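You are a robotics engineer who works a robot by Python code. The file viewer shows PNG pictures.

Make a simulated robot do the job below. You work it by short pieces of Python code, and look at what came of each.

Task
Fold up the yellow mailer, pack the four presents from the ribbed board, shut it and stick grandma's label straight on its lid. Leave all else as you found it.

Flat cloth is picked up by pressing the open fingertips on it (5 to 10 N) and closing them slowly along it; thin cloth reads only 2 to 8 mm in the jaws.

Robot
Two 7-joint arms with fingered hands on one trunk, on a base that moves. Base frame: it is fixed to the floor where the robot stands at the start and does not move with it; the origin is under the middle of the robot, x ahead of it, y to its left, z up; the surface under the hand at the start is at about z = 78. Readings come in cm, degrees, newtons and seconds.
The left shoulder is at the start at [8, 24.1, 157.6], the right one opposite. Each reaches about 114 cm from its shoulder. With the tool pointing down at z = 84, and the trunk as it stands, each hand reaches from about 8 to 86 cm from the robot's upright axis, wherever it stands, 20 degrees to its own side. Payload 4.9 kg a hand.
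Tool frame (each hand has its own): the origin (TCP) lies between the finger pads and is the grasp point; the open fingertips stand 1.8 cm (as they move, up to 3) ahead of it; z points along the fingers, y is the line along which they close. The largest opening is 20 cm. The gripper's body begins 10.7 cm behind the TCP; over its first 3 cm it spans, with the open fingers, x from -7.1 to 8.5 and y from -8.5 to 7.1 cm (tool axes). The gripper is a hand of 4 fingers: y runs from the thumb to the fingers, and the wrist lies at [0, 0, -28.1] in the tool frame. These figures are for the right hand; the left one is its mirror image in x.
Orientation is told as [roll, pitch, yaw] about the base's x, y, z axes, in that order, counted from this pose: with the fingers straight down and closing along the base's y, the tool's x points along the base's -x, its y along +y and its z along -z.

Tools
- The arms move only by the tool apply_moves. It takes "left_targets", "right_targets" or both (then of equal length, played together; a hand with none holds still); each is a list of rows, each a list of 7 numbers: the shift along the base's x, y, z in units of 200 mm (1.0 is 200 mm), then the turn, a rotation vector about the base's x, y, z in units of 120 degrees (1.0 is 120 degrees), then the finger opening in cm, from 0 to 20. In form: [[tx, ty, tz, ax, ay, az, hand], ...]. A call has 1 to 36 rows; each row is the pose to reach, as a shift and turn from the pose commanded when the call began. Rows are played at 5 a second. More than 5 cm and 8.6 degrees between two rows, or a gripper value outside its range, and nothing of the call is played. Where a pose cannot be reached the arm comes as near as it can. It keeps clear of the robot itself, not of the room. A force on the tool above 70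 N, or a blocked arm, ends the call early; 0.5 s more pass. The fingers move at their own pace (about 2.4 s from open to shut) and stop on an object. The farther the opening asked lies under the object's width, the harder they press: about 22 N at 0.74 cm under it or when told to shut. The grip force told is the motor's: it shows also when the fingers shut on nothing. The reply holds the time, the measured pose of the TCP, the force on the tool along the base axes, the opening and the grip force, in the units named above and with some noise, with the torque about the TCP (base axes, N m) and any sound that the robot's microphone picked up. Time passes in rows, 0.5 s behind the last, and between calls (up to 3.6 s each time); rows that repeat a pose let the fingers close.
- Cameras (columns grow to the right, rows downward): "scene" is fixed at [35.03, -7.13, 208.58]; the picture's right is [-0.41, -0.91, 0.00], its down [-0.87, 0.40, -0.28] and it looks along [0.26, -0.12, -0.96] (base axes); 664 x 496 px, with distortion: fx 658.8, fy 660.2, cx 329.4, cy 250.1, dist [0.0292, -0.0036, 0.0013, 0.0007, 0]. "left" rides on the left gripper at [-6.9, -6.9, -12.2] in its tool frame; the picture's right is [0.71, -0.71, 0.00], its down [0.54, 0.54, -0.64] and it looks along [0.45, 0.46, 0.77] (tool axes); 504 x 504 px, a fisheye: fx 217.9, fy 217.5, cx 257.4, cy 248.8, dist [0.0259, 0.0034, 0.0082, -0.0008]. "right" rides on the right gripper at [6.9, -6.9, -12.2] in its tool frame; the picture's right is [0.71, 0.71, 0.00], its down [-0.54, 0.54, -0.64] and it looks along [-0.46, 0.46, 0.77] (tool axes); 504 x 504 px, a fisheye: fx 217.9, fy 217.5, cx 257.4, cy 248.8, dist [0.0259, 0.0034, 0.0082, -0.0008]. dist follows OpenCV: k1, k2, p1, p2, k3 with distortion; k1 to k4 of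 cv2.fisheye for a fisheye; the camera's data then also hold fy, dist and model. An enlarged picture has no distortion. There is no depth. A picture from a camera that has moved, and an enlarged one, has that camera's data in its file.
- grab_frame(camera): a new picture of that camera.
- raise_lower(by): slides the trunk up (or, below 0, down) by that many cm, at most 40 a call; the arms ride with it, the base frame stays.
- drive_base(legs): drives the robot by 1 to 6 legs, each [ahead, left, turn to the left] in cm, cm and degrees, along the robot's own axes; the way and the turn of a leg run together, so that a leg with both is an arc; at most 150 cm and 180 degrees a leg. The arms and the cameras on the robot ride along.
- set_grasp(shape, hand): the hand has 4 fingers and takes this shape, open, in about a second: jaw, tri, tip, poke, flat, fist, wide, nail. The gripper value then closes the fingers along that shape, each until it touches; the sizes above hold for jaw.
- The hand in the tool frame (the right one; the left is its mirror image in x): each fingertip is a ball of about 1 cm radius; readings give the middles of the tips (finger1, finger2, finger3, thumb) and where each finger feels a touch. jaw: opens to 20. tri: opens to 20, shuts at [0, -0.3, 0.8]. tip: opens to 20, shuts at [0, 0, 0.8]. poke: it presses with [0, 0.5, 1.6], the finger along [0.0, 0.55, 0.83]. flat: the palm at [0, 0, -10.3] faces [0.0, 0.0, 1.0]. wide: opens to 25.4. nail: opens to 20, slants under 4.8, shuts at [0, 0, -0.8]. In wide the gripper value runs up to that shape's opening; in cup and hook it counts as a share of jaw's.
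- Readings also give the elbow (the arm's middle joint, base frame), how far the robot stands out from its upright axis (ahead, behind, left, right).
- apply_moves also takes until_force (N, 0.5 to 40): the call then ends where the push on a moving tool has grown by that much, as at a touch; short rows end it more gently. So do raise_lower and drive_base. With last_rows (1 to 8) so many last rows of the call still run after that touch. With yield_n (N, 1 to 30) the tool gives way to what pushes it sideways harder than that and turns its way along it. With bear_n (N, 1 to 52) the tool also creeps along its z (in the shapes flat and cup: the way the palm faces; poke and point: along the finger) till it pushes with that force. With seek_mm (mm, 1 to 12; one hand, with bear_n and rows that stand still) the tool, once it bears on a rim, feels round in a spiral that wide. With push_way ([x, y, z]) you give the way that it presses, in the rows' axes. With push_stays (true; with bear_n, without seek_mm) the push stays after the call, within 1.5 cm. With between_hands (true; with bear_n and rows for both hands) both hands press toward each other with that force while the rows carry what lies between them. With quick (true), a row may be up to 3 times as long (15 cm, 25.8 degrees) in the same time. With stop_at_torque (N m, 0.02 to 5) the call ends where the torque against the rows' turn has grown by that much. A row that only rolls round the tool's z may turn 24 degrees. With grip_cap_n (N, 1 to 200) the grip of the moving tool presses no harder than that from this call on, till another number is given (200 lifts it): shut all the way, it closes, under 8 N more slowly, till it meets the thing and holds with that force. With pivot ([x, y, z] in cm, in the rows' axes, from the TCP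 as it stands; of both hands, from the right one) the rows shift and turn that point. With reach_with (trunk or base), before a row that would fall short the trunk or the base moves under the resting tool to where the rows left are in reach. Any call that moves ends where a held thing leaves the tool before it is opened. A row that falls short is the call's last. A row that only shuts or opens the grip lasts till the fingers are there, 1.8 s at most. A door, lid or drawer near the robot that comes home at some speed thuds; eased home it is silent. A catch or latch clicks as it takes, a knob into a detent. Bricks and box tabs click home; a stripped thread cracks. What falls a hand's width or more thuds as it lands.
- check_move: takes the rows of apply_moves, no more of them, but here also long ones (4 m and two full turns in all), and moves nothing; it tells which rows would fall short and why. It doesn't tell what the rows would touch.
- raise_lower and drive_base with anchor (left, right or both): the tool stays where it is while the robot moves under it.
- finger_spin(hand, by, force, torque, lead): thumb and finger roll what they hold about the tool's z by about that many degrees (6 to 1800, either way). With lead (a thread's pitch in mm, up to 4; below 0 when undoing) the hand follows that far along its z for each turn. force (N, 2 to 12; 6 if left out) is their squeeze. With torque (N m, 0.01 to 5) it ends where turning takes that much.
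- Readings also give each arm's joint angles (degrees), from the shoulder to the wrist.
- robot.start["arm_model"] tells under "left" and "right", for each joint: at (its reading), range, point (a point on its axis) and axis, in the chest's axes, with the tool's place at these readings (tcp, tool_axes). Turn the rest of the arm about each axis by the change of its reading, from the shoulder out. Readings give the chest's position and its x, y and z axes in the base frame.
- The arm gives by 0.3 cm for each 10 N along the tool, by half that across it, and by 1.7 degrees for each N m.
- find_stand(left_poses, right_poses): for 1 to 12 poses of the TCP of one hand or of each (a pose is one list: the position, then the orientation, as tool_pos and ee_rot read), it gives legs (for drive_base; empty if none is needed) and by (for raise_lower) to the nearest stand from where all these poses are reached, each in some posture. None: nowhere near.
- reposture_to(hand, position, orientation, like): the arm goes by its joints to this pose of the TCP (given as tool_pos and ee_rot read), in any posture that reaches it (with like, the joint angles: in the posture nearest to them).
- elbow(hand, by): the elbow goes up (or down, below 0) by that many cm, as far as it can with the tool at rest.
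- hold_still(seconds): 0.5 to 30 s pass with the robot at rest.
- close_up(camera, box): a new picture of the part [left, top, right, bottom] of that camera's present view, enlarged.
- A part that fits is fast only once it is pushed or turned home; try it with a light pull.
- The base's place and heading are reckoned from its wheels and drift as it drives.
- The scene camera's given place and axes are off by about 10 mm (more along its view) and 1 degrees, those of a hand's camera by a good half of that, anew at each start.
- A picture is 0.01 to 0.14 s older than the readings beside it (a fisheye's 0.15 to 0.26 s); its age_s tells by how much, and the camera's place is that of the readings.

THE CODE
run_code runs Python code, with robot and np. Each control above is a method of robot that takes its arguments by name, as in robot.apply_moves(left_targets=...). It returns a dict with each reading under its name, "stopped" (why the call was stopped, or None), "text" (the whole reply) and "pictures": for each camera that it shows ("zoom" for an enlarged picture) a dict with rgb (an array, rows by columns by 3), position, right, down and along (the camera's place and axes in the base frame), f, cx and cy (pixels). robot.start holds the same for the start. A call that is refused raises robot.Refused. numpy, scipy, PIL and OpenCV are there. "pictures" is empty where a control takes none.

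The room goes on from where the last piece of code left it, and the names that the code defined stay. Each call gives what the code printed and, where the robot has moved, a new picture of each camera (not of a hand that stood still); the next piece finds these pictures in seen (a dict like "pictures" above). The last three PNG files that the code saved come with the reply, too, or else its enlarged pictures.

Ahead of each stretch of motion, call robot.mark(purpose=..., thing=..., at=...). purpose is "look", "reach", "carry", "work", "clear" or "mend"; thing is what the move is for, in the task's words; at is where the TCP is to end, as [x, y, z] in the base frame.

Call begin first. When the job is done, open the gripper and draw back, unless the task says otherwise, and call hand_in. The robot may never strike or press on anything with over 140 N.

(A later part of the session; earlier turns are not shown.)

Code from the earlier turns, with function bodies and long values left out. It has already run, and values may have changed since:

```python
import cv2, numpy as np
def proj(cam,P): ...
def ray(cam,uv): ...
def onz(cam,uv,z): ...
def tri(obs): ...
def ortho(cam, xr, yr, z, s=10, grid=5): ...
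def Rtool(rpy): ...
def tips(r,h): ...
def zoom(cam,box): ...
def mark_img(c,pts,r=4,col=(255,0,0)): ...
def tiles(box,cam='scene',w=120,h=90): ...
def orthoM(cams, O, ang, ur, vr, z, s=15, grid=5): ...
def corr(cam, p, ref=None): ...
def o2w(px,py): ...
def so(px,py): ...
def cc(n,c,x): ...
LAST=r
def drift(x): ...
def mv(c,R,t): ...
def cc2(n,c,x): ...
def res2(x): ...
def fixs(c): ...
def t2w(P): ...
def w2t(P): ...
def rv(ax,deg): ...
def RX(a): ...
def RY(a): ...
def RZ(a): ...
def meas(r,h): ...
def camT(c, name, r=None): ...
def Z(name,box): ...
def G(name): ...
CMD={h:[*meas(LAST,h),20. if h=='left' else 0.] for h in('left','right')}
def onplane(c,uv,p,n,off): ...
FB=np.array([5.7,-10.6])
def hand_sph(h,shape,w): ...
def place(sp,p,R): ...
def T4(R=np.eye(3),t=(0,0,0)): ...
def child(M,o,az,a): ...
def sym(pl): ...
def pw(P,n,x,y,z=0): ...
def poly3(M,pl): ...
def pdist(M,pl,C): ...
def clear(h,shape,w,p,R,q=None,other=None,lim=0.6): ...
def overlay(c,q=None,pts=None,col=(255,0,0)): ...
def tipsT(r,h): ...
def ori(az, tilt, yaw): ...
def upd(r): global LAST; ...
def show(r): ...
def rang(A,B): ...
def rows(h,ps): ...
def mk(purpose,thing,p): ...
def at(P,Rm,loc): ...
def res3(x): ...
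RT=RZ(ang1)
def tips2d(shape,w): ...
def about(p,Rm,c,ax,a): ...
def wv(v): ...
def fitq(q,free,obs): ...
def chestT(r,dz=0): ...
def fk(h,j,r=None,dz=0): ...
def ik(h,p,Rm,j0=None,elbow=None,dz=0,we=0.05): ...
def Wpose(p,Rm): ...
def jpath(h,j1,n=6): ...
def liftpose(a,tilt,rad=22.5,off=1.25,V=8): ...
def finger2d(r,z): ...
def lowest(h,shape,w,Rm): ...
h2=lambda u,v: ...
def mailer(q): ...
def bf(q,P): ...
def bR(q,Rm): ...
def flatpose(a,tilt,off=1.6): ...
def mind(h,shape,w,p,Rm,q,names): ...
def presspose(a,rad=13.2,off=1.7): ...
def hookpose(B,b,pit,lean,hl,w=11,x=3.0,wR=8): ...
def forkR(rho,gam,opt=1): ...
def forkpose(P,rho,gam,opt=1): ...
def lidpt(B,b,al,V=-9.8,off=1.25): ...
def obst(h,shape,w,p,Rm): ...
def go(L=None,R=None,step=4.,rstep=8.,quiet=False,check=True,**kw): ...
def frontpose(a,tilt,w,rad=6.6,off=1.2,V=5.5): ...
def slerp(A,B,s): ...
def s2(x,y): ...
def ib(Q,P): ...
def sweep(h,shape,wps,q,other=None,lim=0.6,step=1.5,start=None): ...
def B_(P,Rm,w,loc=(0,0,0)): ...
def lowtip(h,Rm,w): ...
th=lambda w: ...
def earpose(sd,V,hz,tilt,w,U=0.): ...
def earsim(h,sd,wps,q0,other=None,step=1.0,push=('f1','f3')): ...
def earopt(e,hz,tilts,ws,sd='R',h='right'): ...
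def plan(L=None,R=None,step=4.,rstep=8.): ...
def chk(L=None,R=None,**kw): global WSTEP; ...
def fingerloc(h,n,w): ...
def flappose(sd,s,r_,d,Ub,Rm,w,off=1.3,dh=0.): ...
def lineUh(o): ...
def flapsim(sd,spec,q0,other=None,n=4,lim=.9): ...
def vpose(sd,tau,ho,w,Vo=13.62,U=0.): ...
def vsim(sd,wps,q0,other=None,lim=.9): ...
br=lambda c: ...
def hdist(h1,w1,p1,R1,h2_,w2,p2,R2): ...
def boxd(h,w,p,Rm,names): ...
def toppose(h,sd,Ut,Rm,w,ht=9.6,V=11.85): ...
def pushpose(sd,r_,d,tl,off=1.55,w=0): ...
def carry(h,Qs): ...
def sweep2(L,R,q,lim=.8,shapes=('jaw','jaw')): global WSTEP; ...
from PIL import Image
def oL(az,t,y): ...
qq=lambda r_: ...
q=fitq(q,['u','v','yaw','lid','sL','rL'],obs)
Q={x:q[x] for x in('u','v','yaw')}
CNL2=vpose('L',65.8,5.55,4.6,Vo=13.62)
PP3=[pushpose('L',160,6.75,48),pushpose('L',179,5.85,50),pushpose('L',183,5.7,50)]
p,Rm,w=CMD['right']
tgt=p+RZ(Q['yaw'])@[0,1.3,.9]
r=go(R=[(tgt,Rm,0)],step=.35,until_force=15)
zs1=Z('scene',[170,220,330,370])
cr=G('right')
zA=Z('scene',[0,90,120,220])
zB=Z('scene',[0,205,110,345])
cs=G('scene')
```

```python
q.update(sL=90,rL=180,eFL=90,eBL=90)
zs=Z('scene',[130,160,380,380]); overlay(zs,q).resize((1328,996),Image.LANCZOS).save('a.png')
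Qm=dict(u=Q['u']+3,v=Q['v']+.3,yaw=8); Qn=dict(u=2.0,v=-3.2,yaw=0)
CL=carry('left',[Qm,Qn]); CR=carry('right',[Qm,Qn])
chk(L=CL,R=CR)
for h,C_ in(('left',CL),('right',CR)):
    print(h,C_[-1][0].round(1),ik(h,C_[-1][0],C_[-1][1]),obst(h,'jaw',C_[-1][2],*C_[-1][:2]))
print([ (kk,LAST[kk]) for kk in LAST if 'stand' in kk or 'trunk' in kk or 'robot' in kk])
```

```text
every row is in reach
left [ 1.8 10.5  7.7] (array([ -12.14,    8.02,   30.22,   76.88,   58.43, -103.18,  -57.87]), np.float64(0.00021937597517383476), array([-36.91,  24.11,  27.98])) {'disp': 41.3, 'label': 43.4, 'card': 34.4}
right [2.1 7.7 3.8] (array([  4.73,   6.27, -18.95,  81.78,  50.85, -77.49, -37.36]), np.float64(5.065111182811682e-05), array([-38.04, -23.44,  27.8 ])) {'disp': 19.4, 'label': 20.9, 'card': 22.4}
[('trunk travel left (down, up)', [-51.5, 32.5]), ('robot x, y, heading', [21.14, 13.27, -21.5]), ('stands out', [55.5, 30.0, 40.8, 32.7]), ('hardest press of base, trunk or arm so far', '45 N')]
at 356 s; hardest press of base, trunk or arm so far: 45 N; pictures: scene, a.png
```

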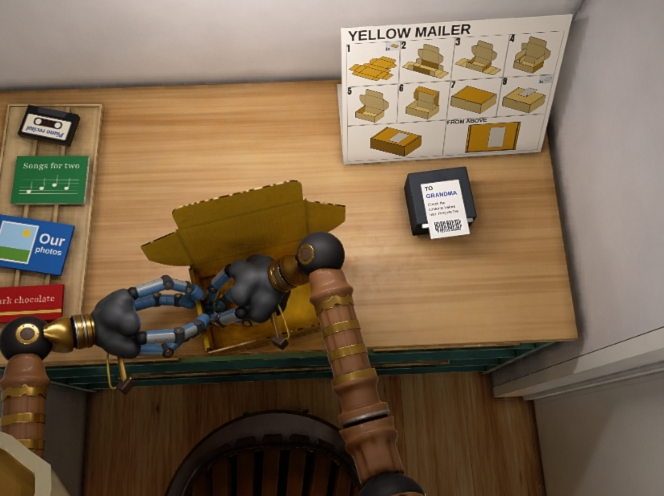

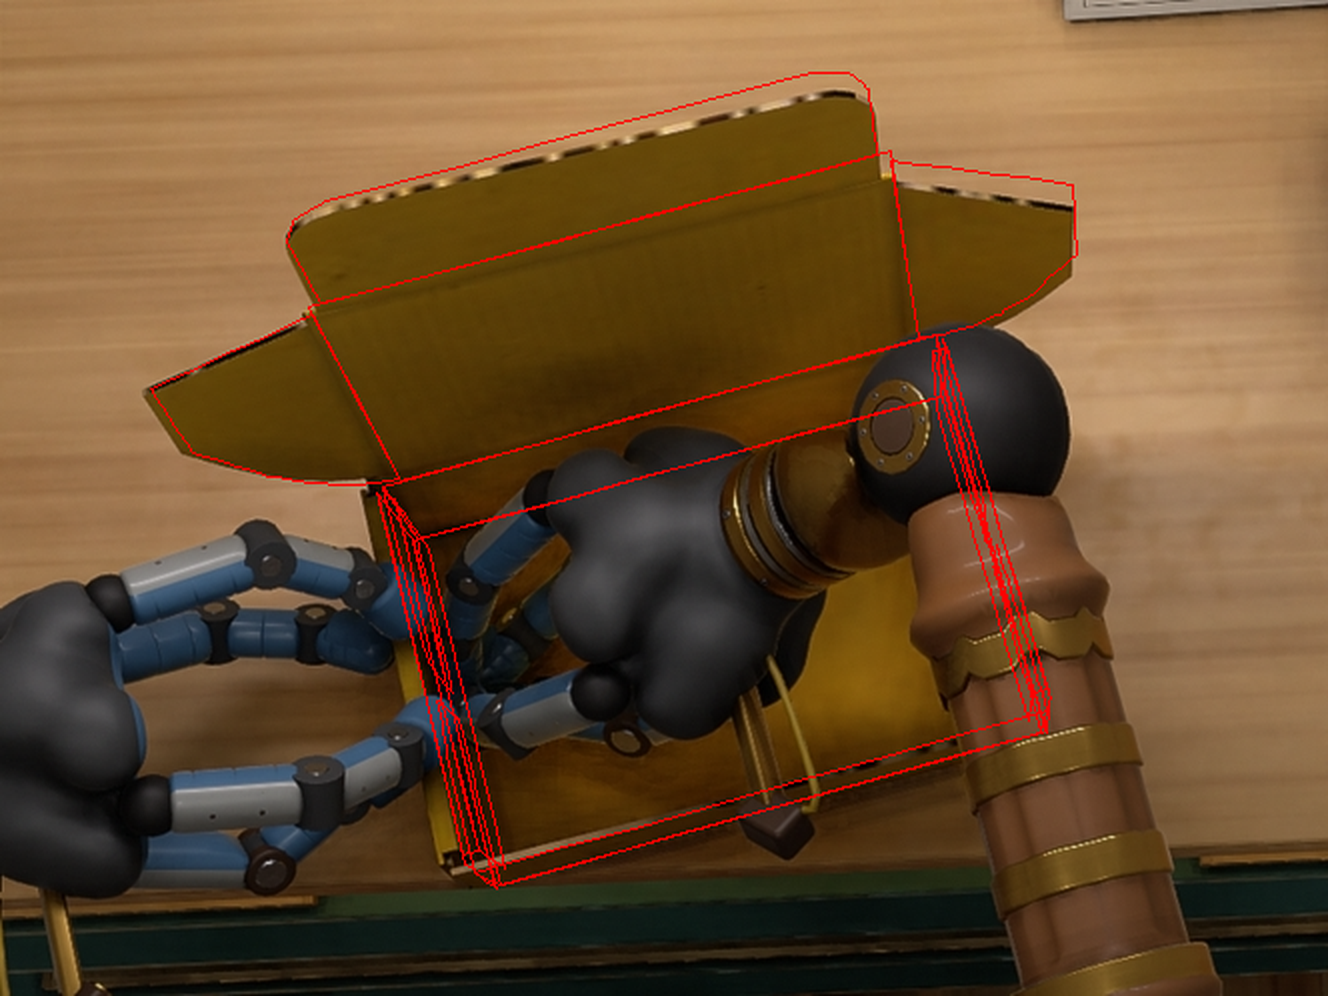

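```python
Qm=dict(u=Q['u']+3,v=Q['v']+.2,yaw=9); Qn=dict(u=2.0,v=-3.6,yaw=1.2)
CL=carry('left',[Qm,Qn]); CR=carry('right',[Qm,Qn])
CL=[(p+[0,0,-.3],Rm,w) for p,Rm,w in CL]; CR=[(p+[0,-.25,-.65],Rm,w) for p,Rm,w in CR]
mk('carry','yellow mailer',CL[-1][0])
r=go(L=CL,R=CR,step=1.2,rstep=2.5)
Q=dict(u=2.0,v=-3.0,yaw=0); q.update(Q)
zs=Z('scene',[130,130,380,350]); overlay(zs,q).resize((1328,996),Image.LANCZOS).save('a.png')
cl=G('left'); overlay(dict(cl,rgb=np.array(br(cl))),q).resize((1008,1008),Image.LANCZOS).save('b.png')
cr=G('right'); overlay(dict(cr,rgb=np.array(br(cr))),q).resize((1008,1008),Image.LANCZOS).save('c.png')
print(ib(Q,tipsT(r,'left')).round(2)); print(ib(Q,tipsT(r,'right')).round(2))
```

```text
t 358.5 stopped: None trunk 149.7
left jaw p [ 1.82 10.43  7.44] z [ 0.01 -0.91 -0.42] y [ 0.72 -0.29  0.64] F [-0.33 12.24  1.  ] w 4.83 g 4.5 
    j [-20.3, 7.3, 39.5, 78.6, 58.1, -103.4, -57.8] elbow [-37.54  23.39  27.56]
right jaw p [1.86 6.78 3.23] z [-0.01  0.76 -0.64] y [0.7  0.47 0.54] F [  0.44 -13.06   0.5 ] w 0.0 g 22.3 
    j [5.9, 6.0, -19.1, 81.7, 51.5, -79.0, -39.4] elbow [-38.41 -23.93  27.79]
  > left_touch: [[-2.32, -0.43, 0.99], [0.43, 2.45, 1.1], [2.55, 0.39, 1.63], [-0.59, -3.32, 1.76]]
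  > left joints allow a turn about the tool's z of: [110.0, -230.0]
  > right joints allow a turn about the tool's z of: [210.0, -130.0]
  > hardest press of base, trunk or arm so far: 45 N
[[-2.01 12.06  9.11]
 [ 1.76 12.08  9.06]
 [ 1.67 13.85  5.25]
 [-2.47 13.71  5.1 ]]
[[-0.82 10.66  3.08]
 [ 0.51 10.62  3.05]
 [ 0.32  9.89  1.97]
 [-1.    9.82  1.97]]
at 359 s; hardest press of base, trunk or arm so far: 45 N; pictures: scene, right, left, a.png, b.png, c.png
```

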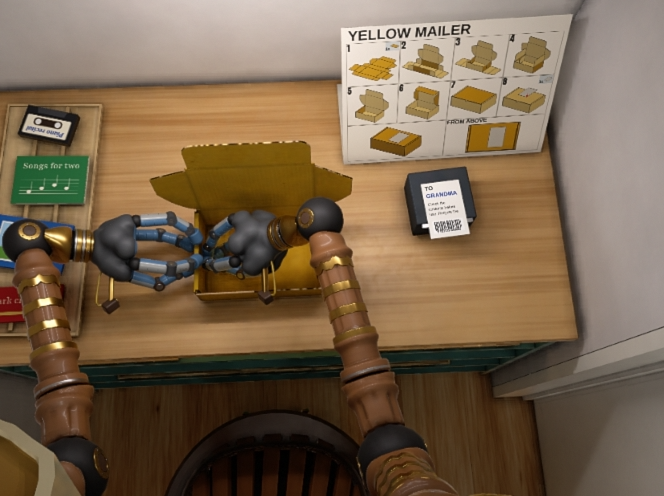

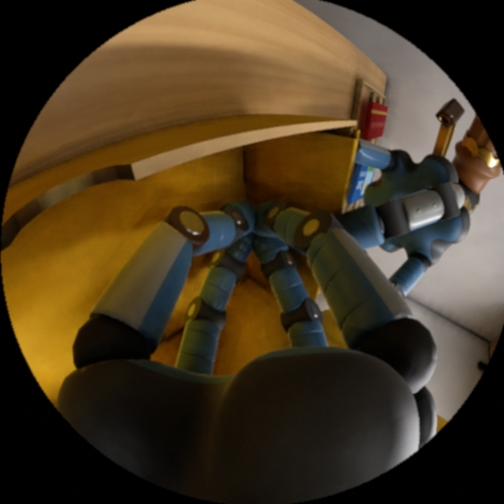

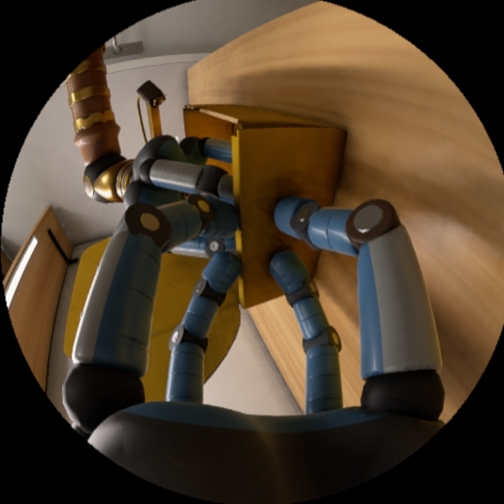

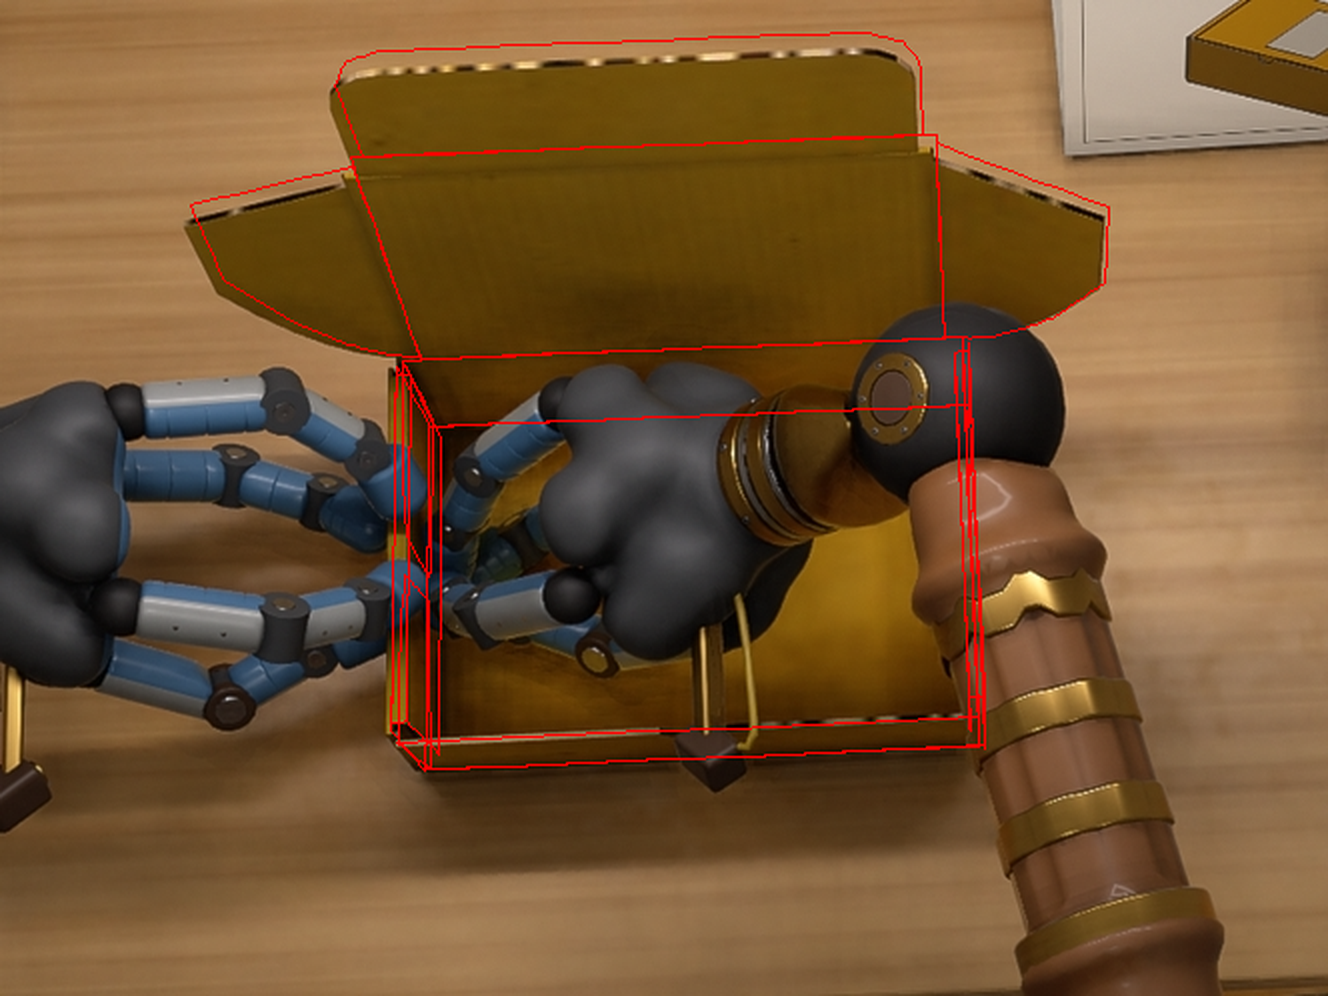

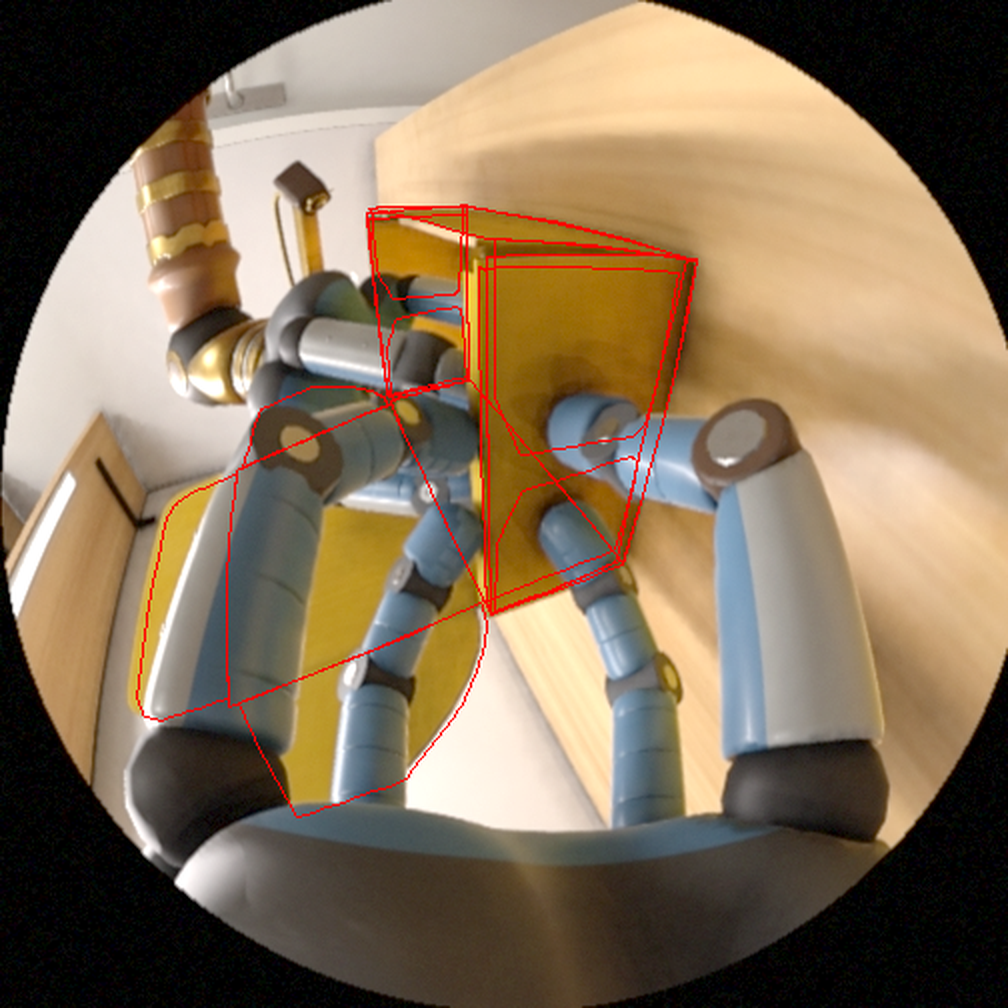

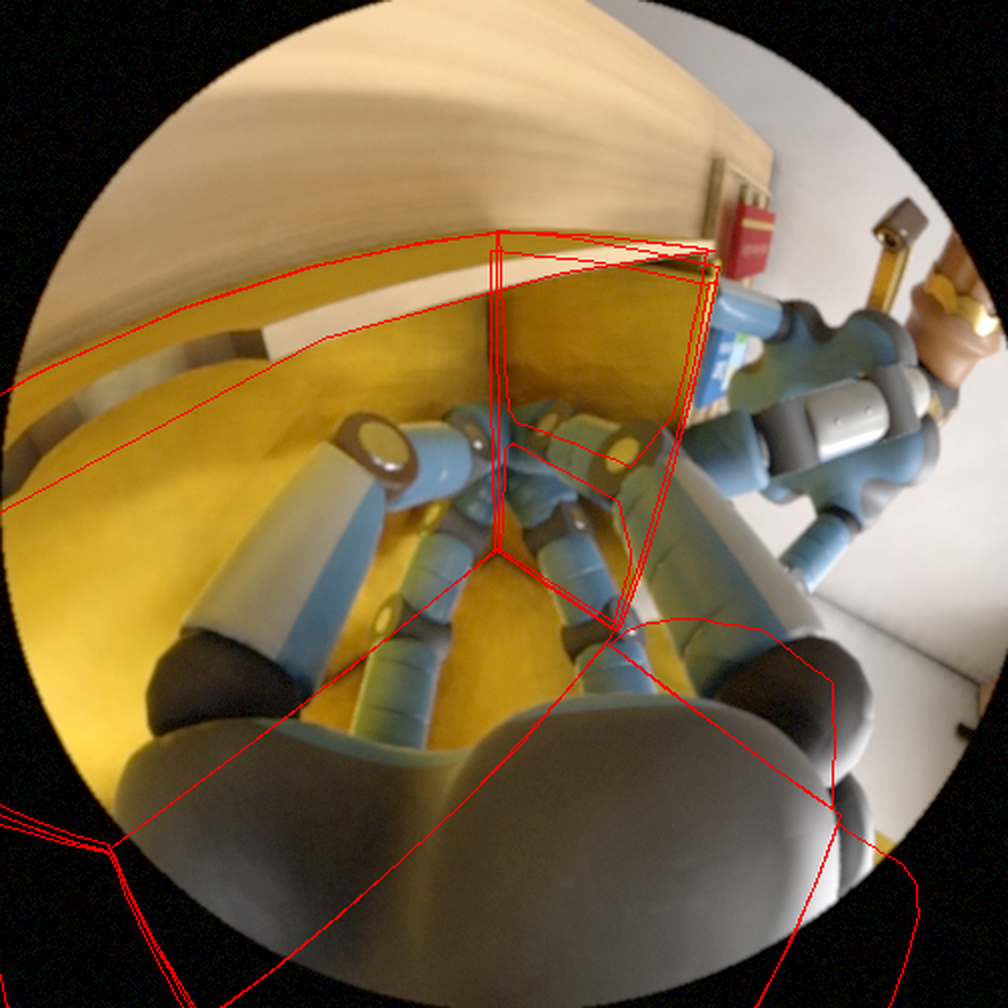

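```python
q.update(lid=-5)
def TP(P,Rm,w): return (at(P,Rm,(0,0,.8)),Rm,w)
pL,RL_,_=CMD['left']
Lw=[(pL+[0,1.2,.8],RL_,6),TP([2,15,11],ori(-90,52,-135),8),TP([3,24,14],ori(-90,28,-135),12),TP([9,38,15],ori(0,0,-135),17)]
Rw=[B_([-.2,8.6,2.9],ori(90,47,-45),0,(0,0,.8)),B_([-.3,3.5,6],ori(90,30,-45),0,(0,0,.8)),B_([-1.5,-5,14.5],ori(90,14,-25),1.5,(0,0,.8)),B_([-4,-21,27],ori(40,10,35),3.5,(0,0,.8))]
sweep2(Lw,Rw,q,lim=1.0)
chk(L=Lw,R=Rw)
print(ik('right',*Rw[-1][:2])); print(ik('left',*Lw[-1][:2]))
```

```text
0 ['L:eFL/thtip 0.9', 'L:eBL/f3tip 0.9', 'L:sL/thtip 0.6', 'L:tL/f1tip 0.7', 'L:iL/f1tip 0.7', 'L:hand f1tip/f11 1.7', 'R:eFL/f1tip 0.9', 'R:eBL/f2tip 0.8', 'R:iL/f1tip 0.5']
1 []
2 []
3 []
every row is in reach
(array([  73.98,   33.99,  -86.14,  129.79,   42.66, -114.  ,  -86.45]), np.float64(0.00045849499612218527), array([-35.74, -47.36,  34.89]))
(array([  -3.88,   19.72,   22.91,   95.82,   -8.32, -113.85,  -66.21]), np.float64(0.00014509338175889552), array([-27.96,  24.29,  30.92]))
at 359 s; hardest press of base, trunk or arm so far: 45 N; pictures: scene
```

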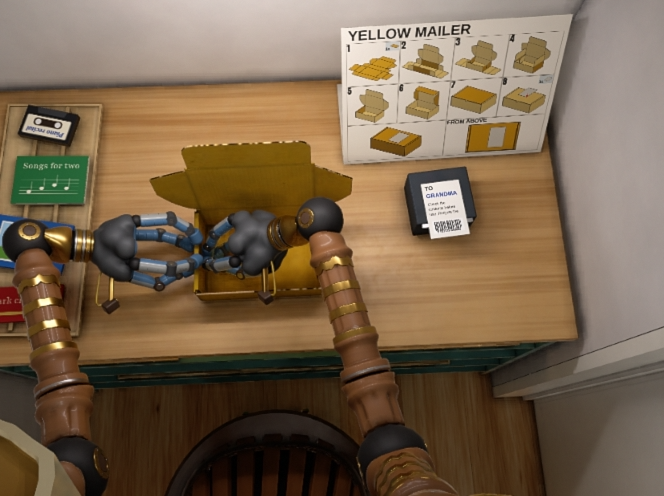

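```python
Rw[-1]=B_([-3,-21,27],ori(20,24,25),3.5,(0,0,.8))
Lw[-1]=TP([9,39,13],ori(0,4,-135),17)
sweep2(Lw,Rw,q,lim=1.0); print(ik('right',*Rw[-1][:2]))
mk('clear','yellow mailer',Lw[0][0])
r=go(L=Lw[:1],R=Rw[:1],step=1.0,quiet=True)
mk('reach','song book',Lw[-1][0])
r=go(L=Lw[1:],R=Rw[1:],step=4)
cl=G('left'); br(cl).resize((1008,1008),Image.LANCZOS).save('b.png')
cr=G('right'); overlay(dict(cr,rgb=np.array(br(cr))),q).resize((1008,1008),Image.LANCZOS).save('c.png')
zs=Z('scene',[130,130,380,350]); Image.fromarray(zs['rgb']).resize((1328,996),Image.LANCZOS).save('a.png')
```

```text
0 ['L:eFL/thtip 0.9', 'L:eBL/f3tip 0.9', 'L:sL/thtip 0.6', 'L:tL/f1tip 0.7', 'L:iL/f1tip 0.7', 'L:hand f1tip/f11 1.7', 'R:eFL/f1tip 0.9', 'R:eBL/f2tip 0.8', 'R:iL/f1tip 0.5']
1 []
2 []
3 []
(array([  13.76,   -1.66,   -7.4 ,  136.89,   11.16, -113.13, -114.97]), np.float64(0.00021927505249989972), array([-43.83, -24.4 ,  26.96]))
t 364.3 stopped: None trunk 149.66
left jaw p [ 8.96 38.92 13.58] z [ 0.07 -0.   -1.  ] y [ 0.7  -0.71  0.05] F [-0.22  0.56  0.8 ] w 16.83 g 0.1 
    j [25.2, 15.7, -11.5, 97.2, 4.5, -108.8, -57.8] elbow [-31.96  30.12  29.79]
right jaw p [ -1.21 -24.21  27.78] z [ 0.38  0.14 -0.91] y [-0.42  0.91 -0.04] F [0.65 0.26 0.5 ] w 3.63 g 0.1 
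    j [20.2, -1.7, -13.5, 137.4, 11.3, -113.6, -115.6] elbow [-43.77 -24.2   26.97]
  > left joints allow a turn about the tool's z of: [120.0, -240.0]
  > right joints allow a turn about the tool's z of: [280.0, -50.0]
  > hardest press of base, trunk or arm so far: 45 N
at 364 s; hardest press of base, trunk or arm so far: 45 N; pictures: scene, right, left, b.png, c.png, a.png
```

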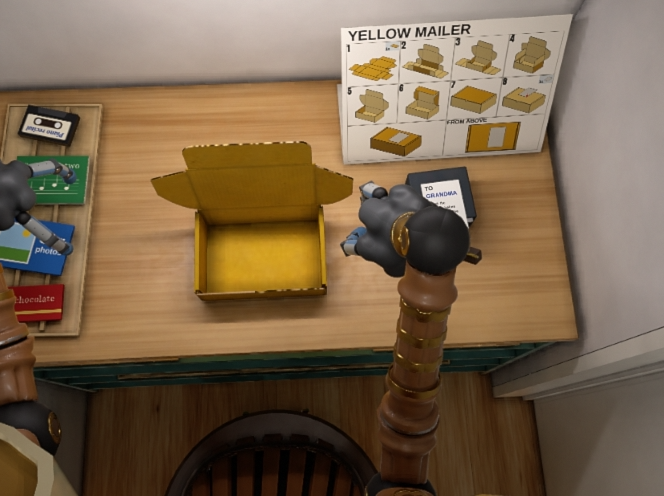

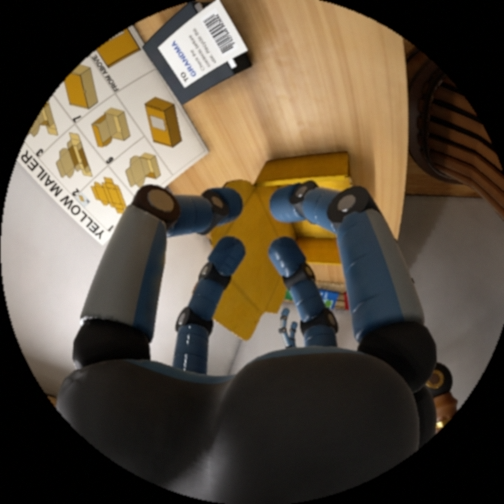

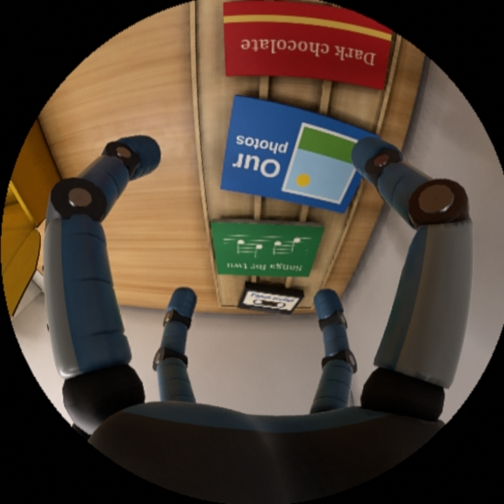

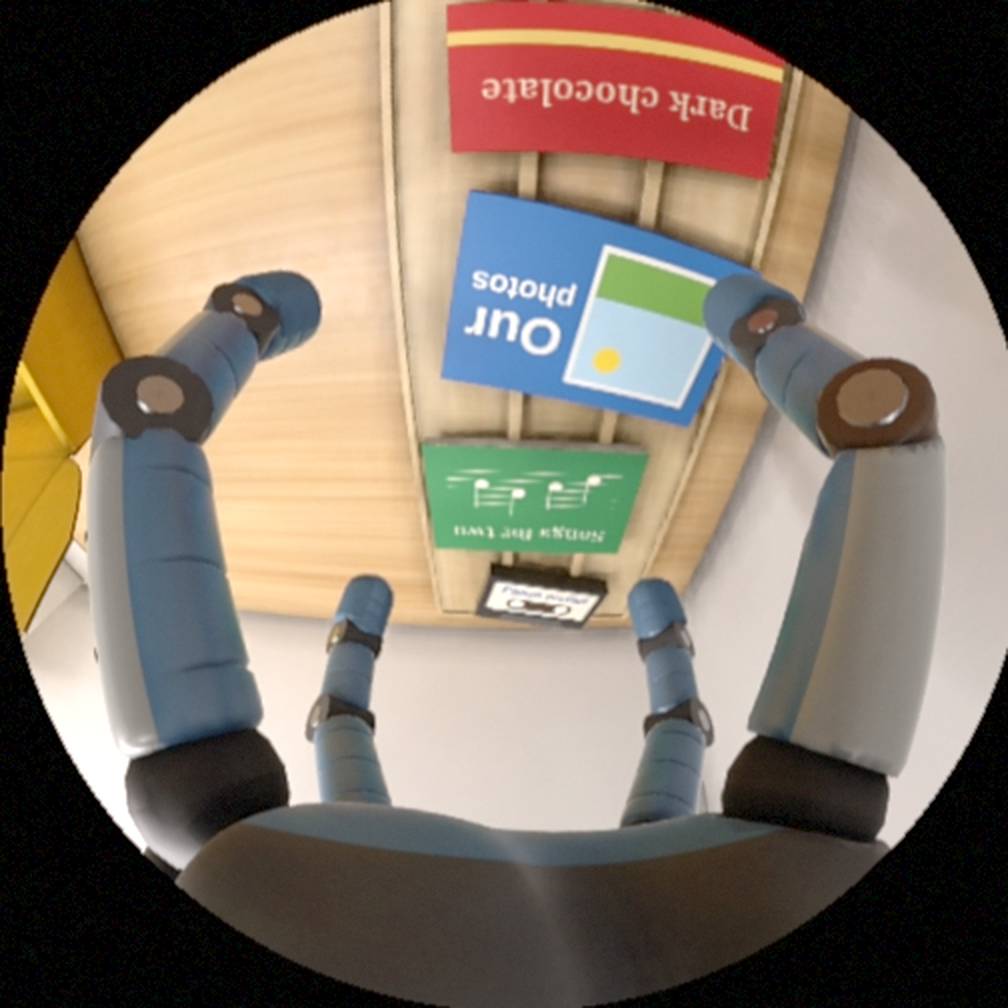

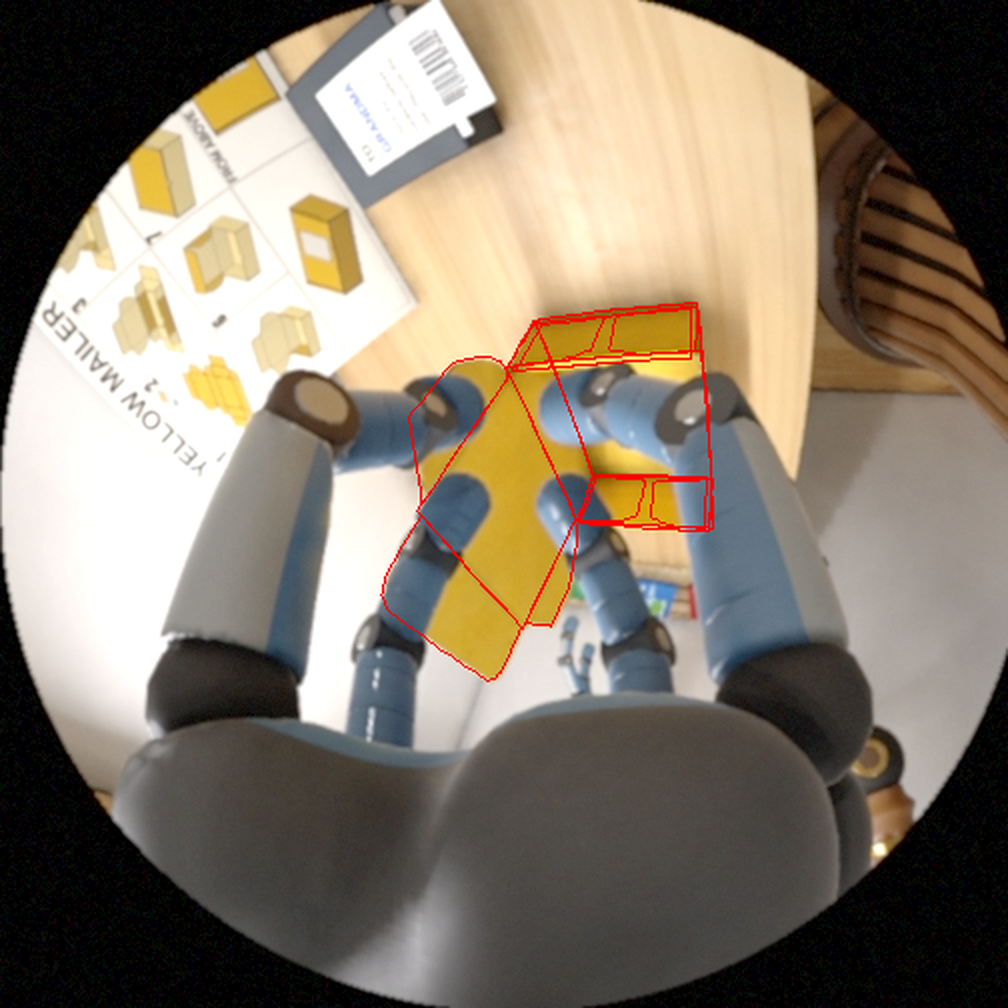

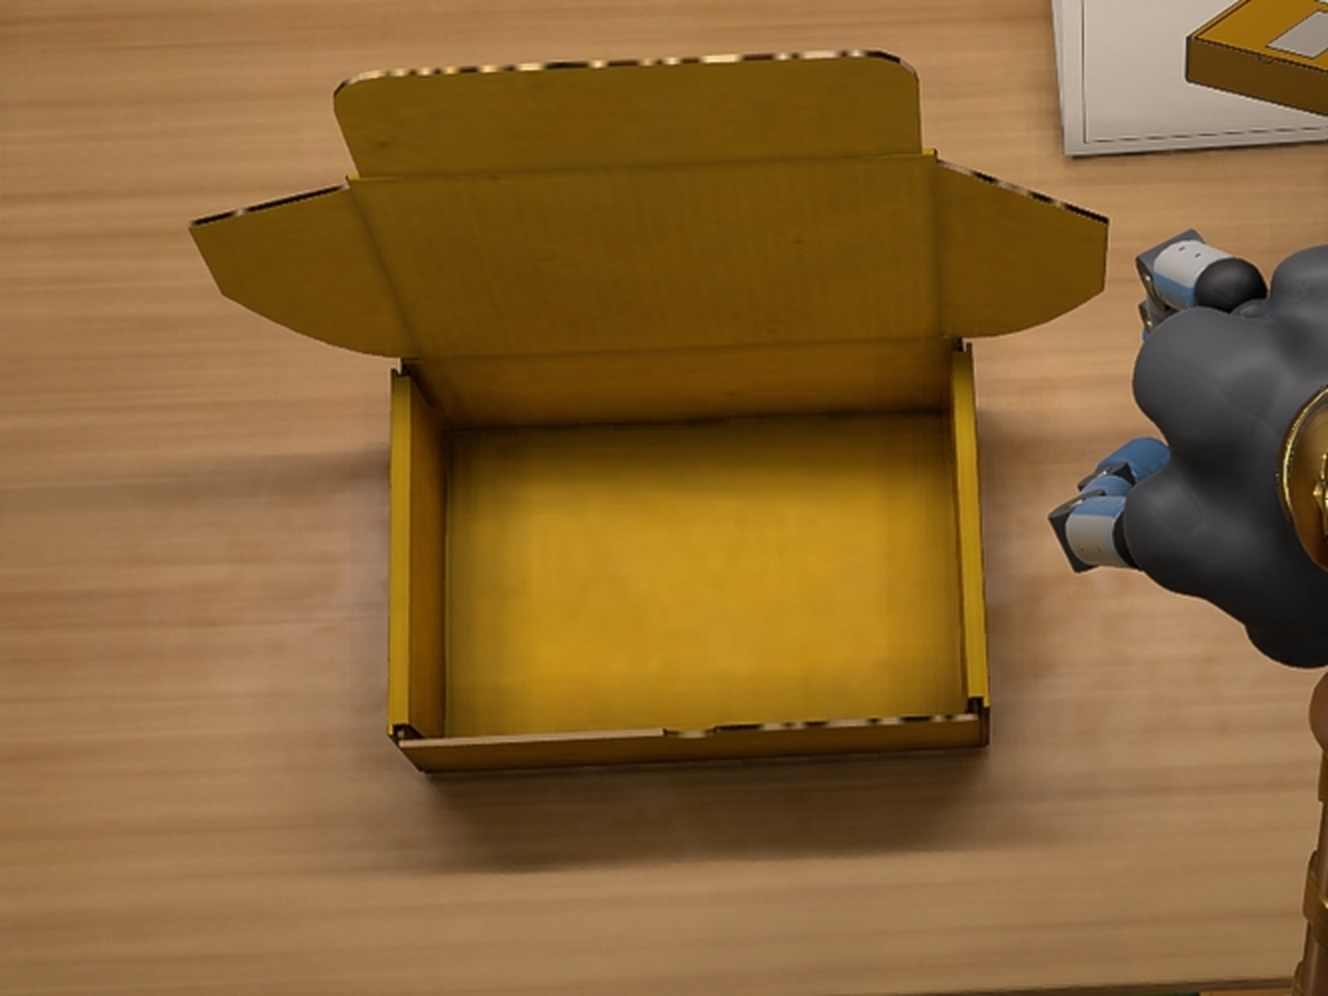

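```python
zs_box=zs
zl1=Z('left',[205,0,405,200]); zl2=Z('left',[195,150,375,330])
br(zl1).resize((1008,1008),Image.LANCZOS).save('a.png'); br(zl2).resize((1008,1008),Image.LANCZOS).save('b.png')
zl3=Z('left',[228,265,318,325]); br(zl3).resize((1008,1008),Image.LANCZOS).save('c.png')
```

```text
at 364 s; hardest press of base, trunk or arm so far: 45 N; pictures: a.png, b.png, c.png
```

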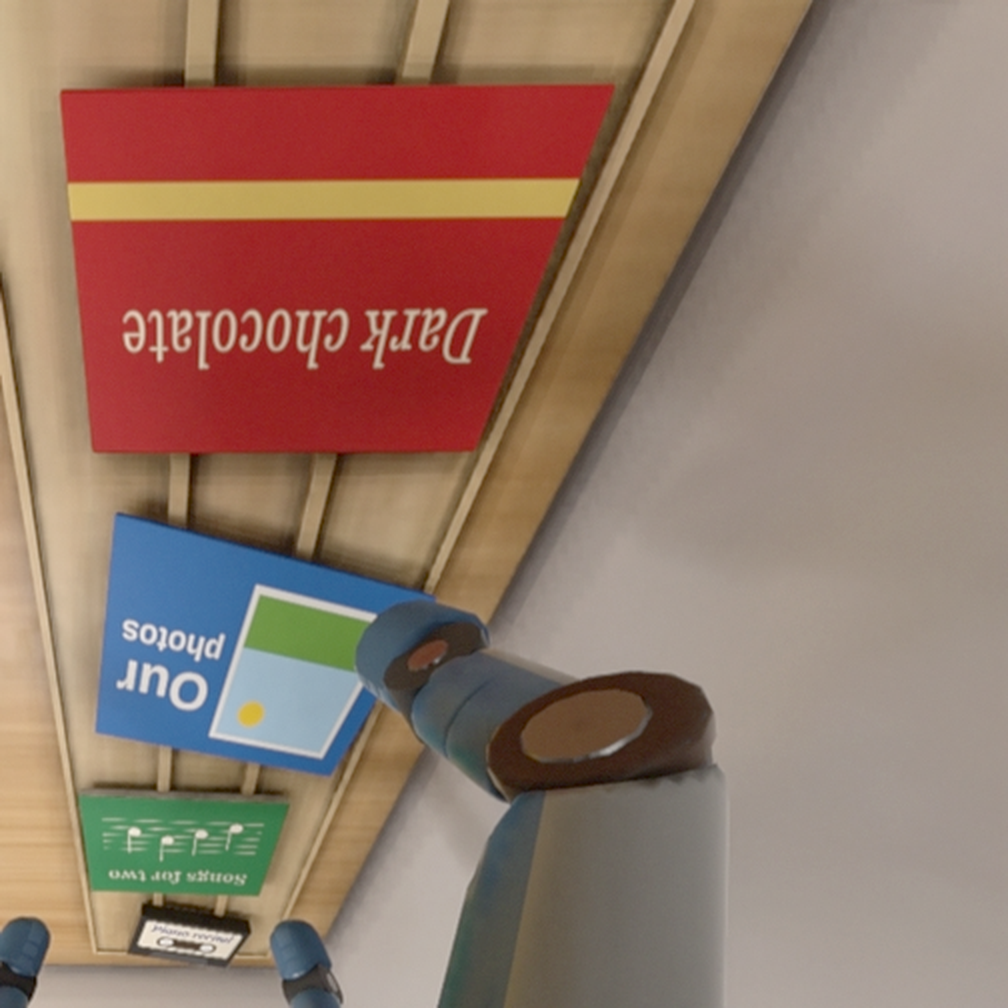

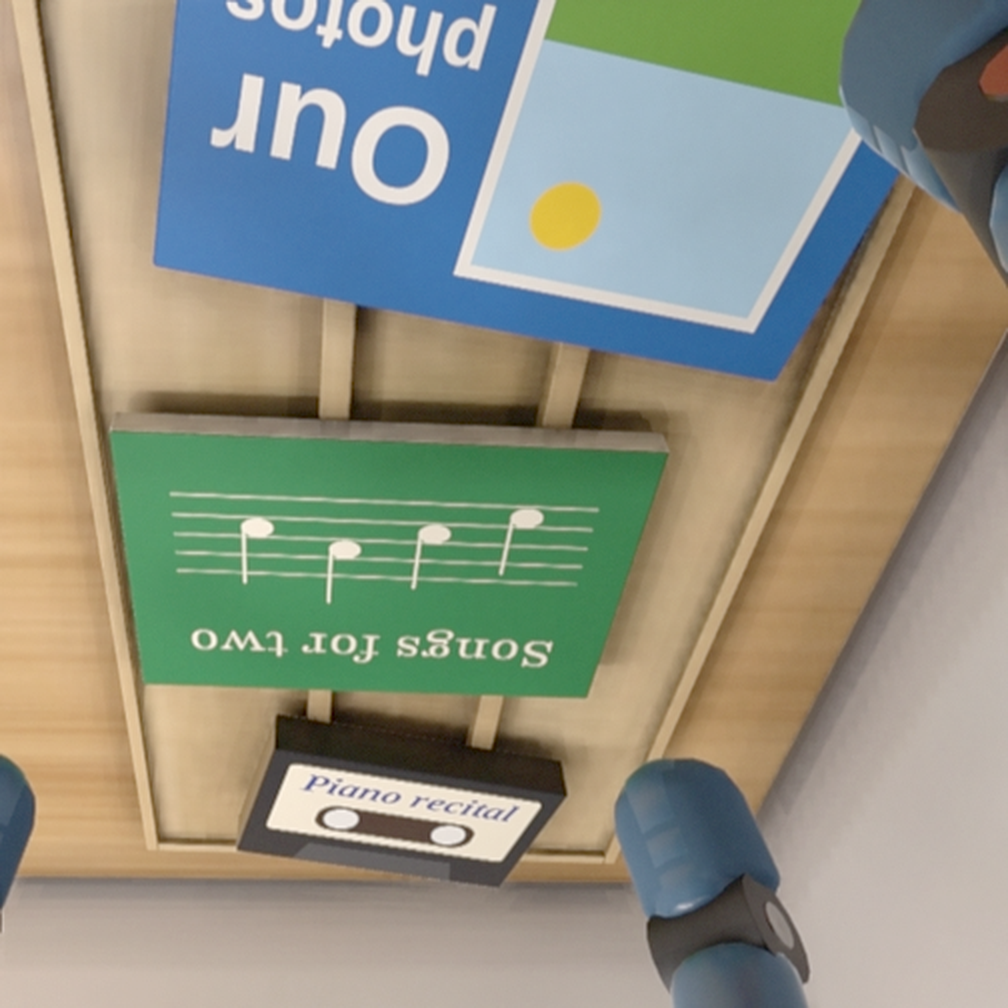

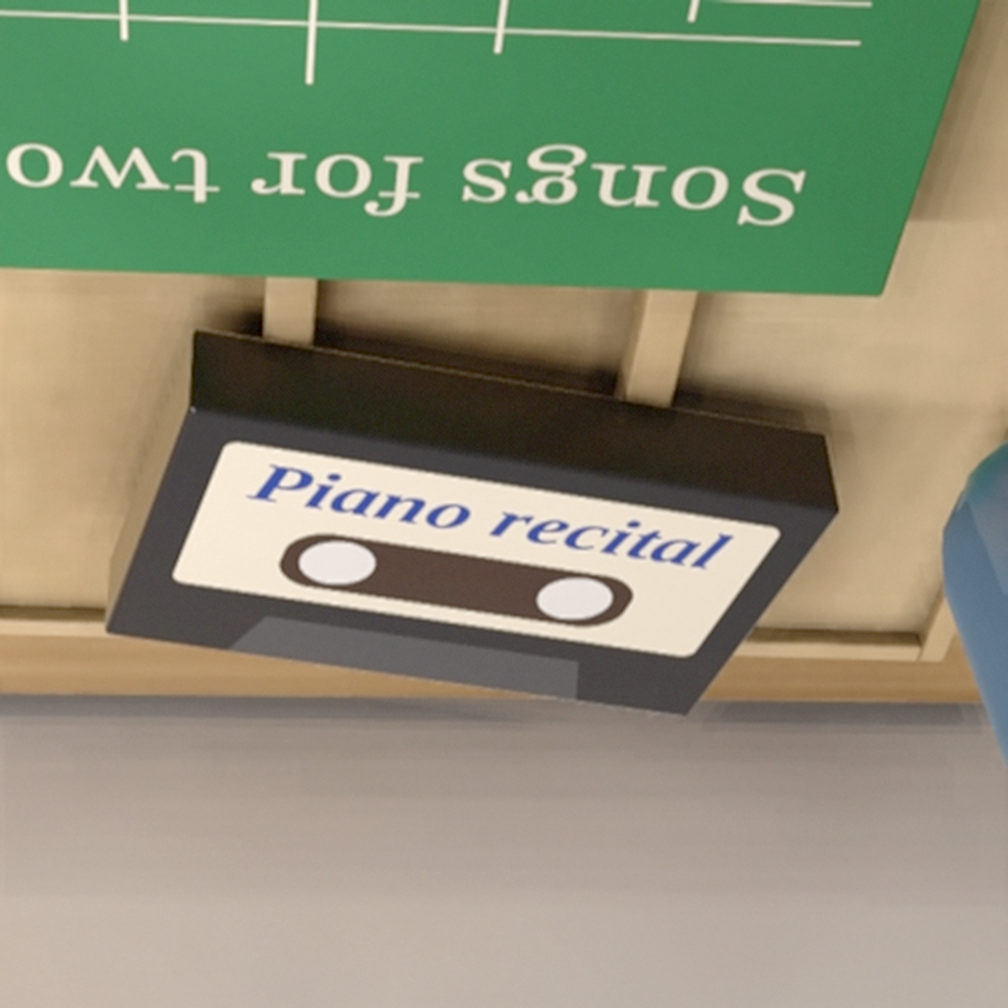

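```python
def T2(*o):
    P,res=tri([(c,h2(*uv)) for c,uv in o]); return P.round(2),res.max().round(2)
pts={'casFR':((zA,(551,409)),(zl3,(192,408))),'casFL':((zA,(172,335)),(zl3,(838,512))),'casBL':((zA,(255,114)),(zl3,(688,714))),'casBR':((zA,(632,187)),(zl3,(107,631))),'casFRb':((zA,(571,436)),(zl3,(196,331))),
'songFR':((zA,(676,864)),(zl2,(111,430))),'songFL':((zA,(119,867)),(zl2,(668,452))),'songBL':((zA,(167,507)),(zl2,(587,697))),'songBR':((zA,(713,504)),(zl2,(144,682))),'songFRb':((zA,(686,876)),(zl2,(116,412))),
'phoBR':((zB,(556,144)),(zl2,(154,264))),'phoBL':((zB,(27,66)),(zl2,(775,380))),'phoFR':((zB,(458,497)),(zl1,(116,517))),'phoFRb':((zB,(468,503)),(zl1,(117,513))),'choBR':((zB,(480,562)),(zl1,(93,452))),
'rimBR':((zA,(814,107)),(zl2,(146,849))),'rimBL':((zA,(99,110)),(zl2,(615,863)))}
for n,o in pts.items(): print(n,*T2(*o))
```

```text
casFR [27.74 37.01  3.48] 0.01
casFL [30.32 47.33  3.55] 0.06
casBL [37.01 45.7   3.46] 0.04
casBR [34.4  35.3   3.39] 0.03
casFRb [27.6 37.   2.1] 0.03
songFR [14.79 33.16  2.78] 0.11
songFL [14.94 47.4   3.46] 0.06
songBL [25.51 47.31  2.93] 0.07
songBR [25.12 32.78  2.74] 0.04
songFRb [14.76 33.17  2.03] 0.13
phoBR [10.05 34.83  2.88] 0.13
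phoBL [12.56 49.34  3.74] 0.1
phoFR [ 0.1  36.91  2.43] 0.27
phoFRb [ 0.06 36.89  1.79] 0.23
choBR [-1.82 36.16  2.4 ] 0.23
rimBR [37.77 31.14  1.44] 0.04
rimBL [38.42 50.97  1.53] 0.05
at 364 s; hardest press of base, trunk or arm so far: 45 N; pictures: none, as the robot has not moved
```

```python
from scipy.optimize import least_squares
O={'cas':[(zA,'FRt',(551,409)),(zA,'FLt',(172,335)),(zA,'BLt',(255,114)),(zA,'BRt',(632,187)),(zA,'FRb',(571,436)),(zA,'BRb',(651,213)),(zl3,'FRt',(192,408)),(zl3,'FLt',(838,512)),(zl3,'BLt',(688,714)),(zl3,'BRt',(107,631)),(zl3,'FRb',(196,331)),(zl3,'FLb',(823,435))],
'song':[(zA,'FRt',(676,864)),(zA,'FLt',(119,867)),(zA,'BLt',(167,507)),(zA,'BRt',(713,504)),(zA,'FRb',(686,876)),(zA,'BRb',(723,514)),(zl2,'FRt',(111,430)),(zl2,'FLt',(668,452)),(zl2,'BLt',(587,697)),(zl2,'BRt',(144,682)),(zl2,'FRb',(116,412)),(zl2,'FLb',(664,434))],
'pho':[(zB,'BRt',(556,144)),(zB,'BLt',(27,66)),(zB,'FRt',(458,497)),(zB,'FRb',(468,503)),(zB,'BRb',(566,152)),(zl2,'BRt',(154,264)),(zl2,'BLt',(775,380)),(zl1,'FRt',(116,517)),(zl1,'BRt',(96,733)),(zl1,'BLt',(332,775))],
'cho':[(zB,'BRt',(480,562)),(zB,'BRb',(490,569)),(zl1,'FRt',(62,91)),(zl1,'FLt',(614,85)),(zl1,'BLt',(476,451)),(zl1,'BRt',(93,452))]}
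def corner(o,h0,c):
    u,v,yaw,L,W,t=o; return RZ(yaw)@np.array([W/2*(1 if c[0]=='B' else -1),L/2*(1 if c[1]=='L' else -1),0])+[u,v,h0+(t if c[2]=='t' else 0)]
x0=[1.8,0,0,0, 32.4,41.3,-14,10.8,6.9,1.7, 20,40.2,-2,14.8,10.5,.8, 6.4,43,-10,15,10,.7, -5.5,43.5,0,15,7,.8]
def f(x):
    out=[]
    for i,(n,ob) in enumerate(O.items()):
        for c,cn,uv in ob:
            P=corner(x[4+6*i:10+6*i],x[0],cn)
            sc=c is zA or c is zB
            d=ray(c,h2(*uv)); e=P+(x[1:4] if sc else 0)-np.array(c['position']); out+=list(np.cross(e,d)/(.06 if sc else .04))
    return np.array(out+list(x[1:4]/.25))
s=least_squares(f,x0); x=s.x; print('h0',x[0].round(2),'scene off',x[1:4].round(2),'rms',np.sqrt(np.mean(s.fun**2)).round(2))
ITEM={n:x[4+6*i:10+6*i].copy() for i,n in enumerate(O)}; H0=x[0]
for n,o in ITEM.items(): print(n,o.round(2),[corner(o,H0,c+'t')[:2].round(2).tolist() for c in('FR','FL','BL','BR')])
# ribs and rim
for nm_,c,uvs,h in(('ribR',zl1,[(191,0),(218,0),(171,458),(191,458)],H0),('ribL',zl1,[(420,0),(449,0),(315,458),(336,458)],H0),('ribR',zl3,[(266,285),(317,285)],H0),('ribL',zl3,[(646,295),(696,295)],H0),('rimL',zl1,[(678,0),(696,0),(428,585),(437,585)],1.45),('rimR',zl2,[(14,0),(36,0),(146,849),(158,845)],1.45),('wallfoot',zl1,[(811,0),(500,608)],0)):
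    print(nm_,[onz(c,h2(*uv),h)[:2].round(2).tolist() for uv in uvs])
```

```text
h0 1.56 scene off [-0.4   0.2  -0.01] rms 0.47
cas [ 32.99  41.36 -14.39  10.83   6.88   1.51] [[28.31, 36.97], [31.0, 47.46], [37.67, 45.75], [34.97, 35.26]]
song [20.75 40.26 -2.09 14.78 10.44  0.76] [[15.26, 33.07], [15.8, 47.84], [26.23, 47.46], [25.69, 32.69]]
pho [  6.91  43.39 -11.09  15.49  10.39   0.75] [[0.32, 36.79], [3.3, 52.0], [13.5, 50.0], [10.52, 34.79]]
cho [-5.15 43.5   0.54 14.91  6.94  0.81] [[-8.55, 36.02], [-8.69, 50.92], [-1.75, 50.99], [-1.61, 36.08]]
ribR [[-9.98, 39.49], [-9.98, 40.19], [-1.47, 39.13], [-1.47, 39.95]]
ribL [[-10.0, 45.43], [-10.0, 46.18], [-1.5, 45.03], [-1.51, 45.89]]
ribR [[27.14, 38.1], [27.13, 38.9]]
ribL [[27.29, 44.07], [27.28, 44.86]]
rimL [[-10.07, 52.16], [-10.07, 52.63], [2.89, 51.8], [2.89, 52.24]]
rimR [[5.19, 32.43], [5.18, 32.87], [37.8, 31.17], [37.47, 31.71]]
wallfoot [[-10.63, 56.66], [4.18, 56.97]]
at 364 s; hardest press of base, trunk or arm so far: 45 N; pictures: none, as the robot has not moved
```

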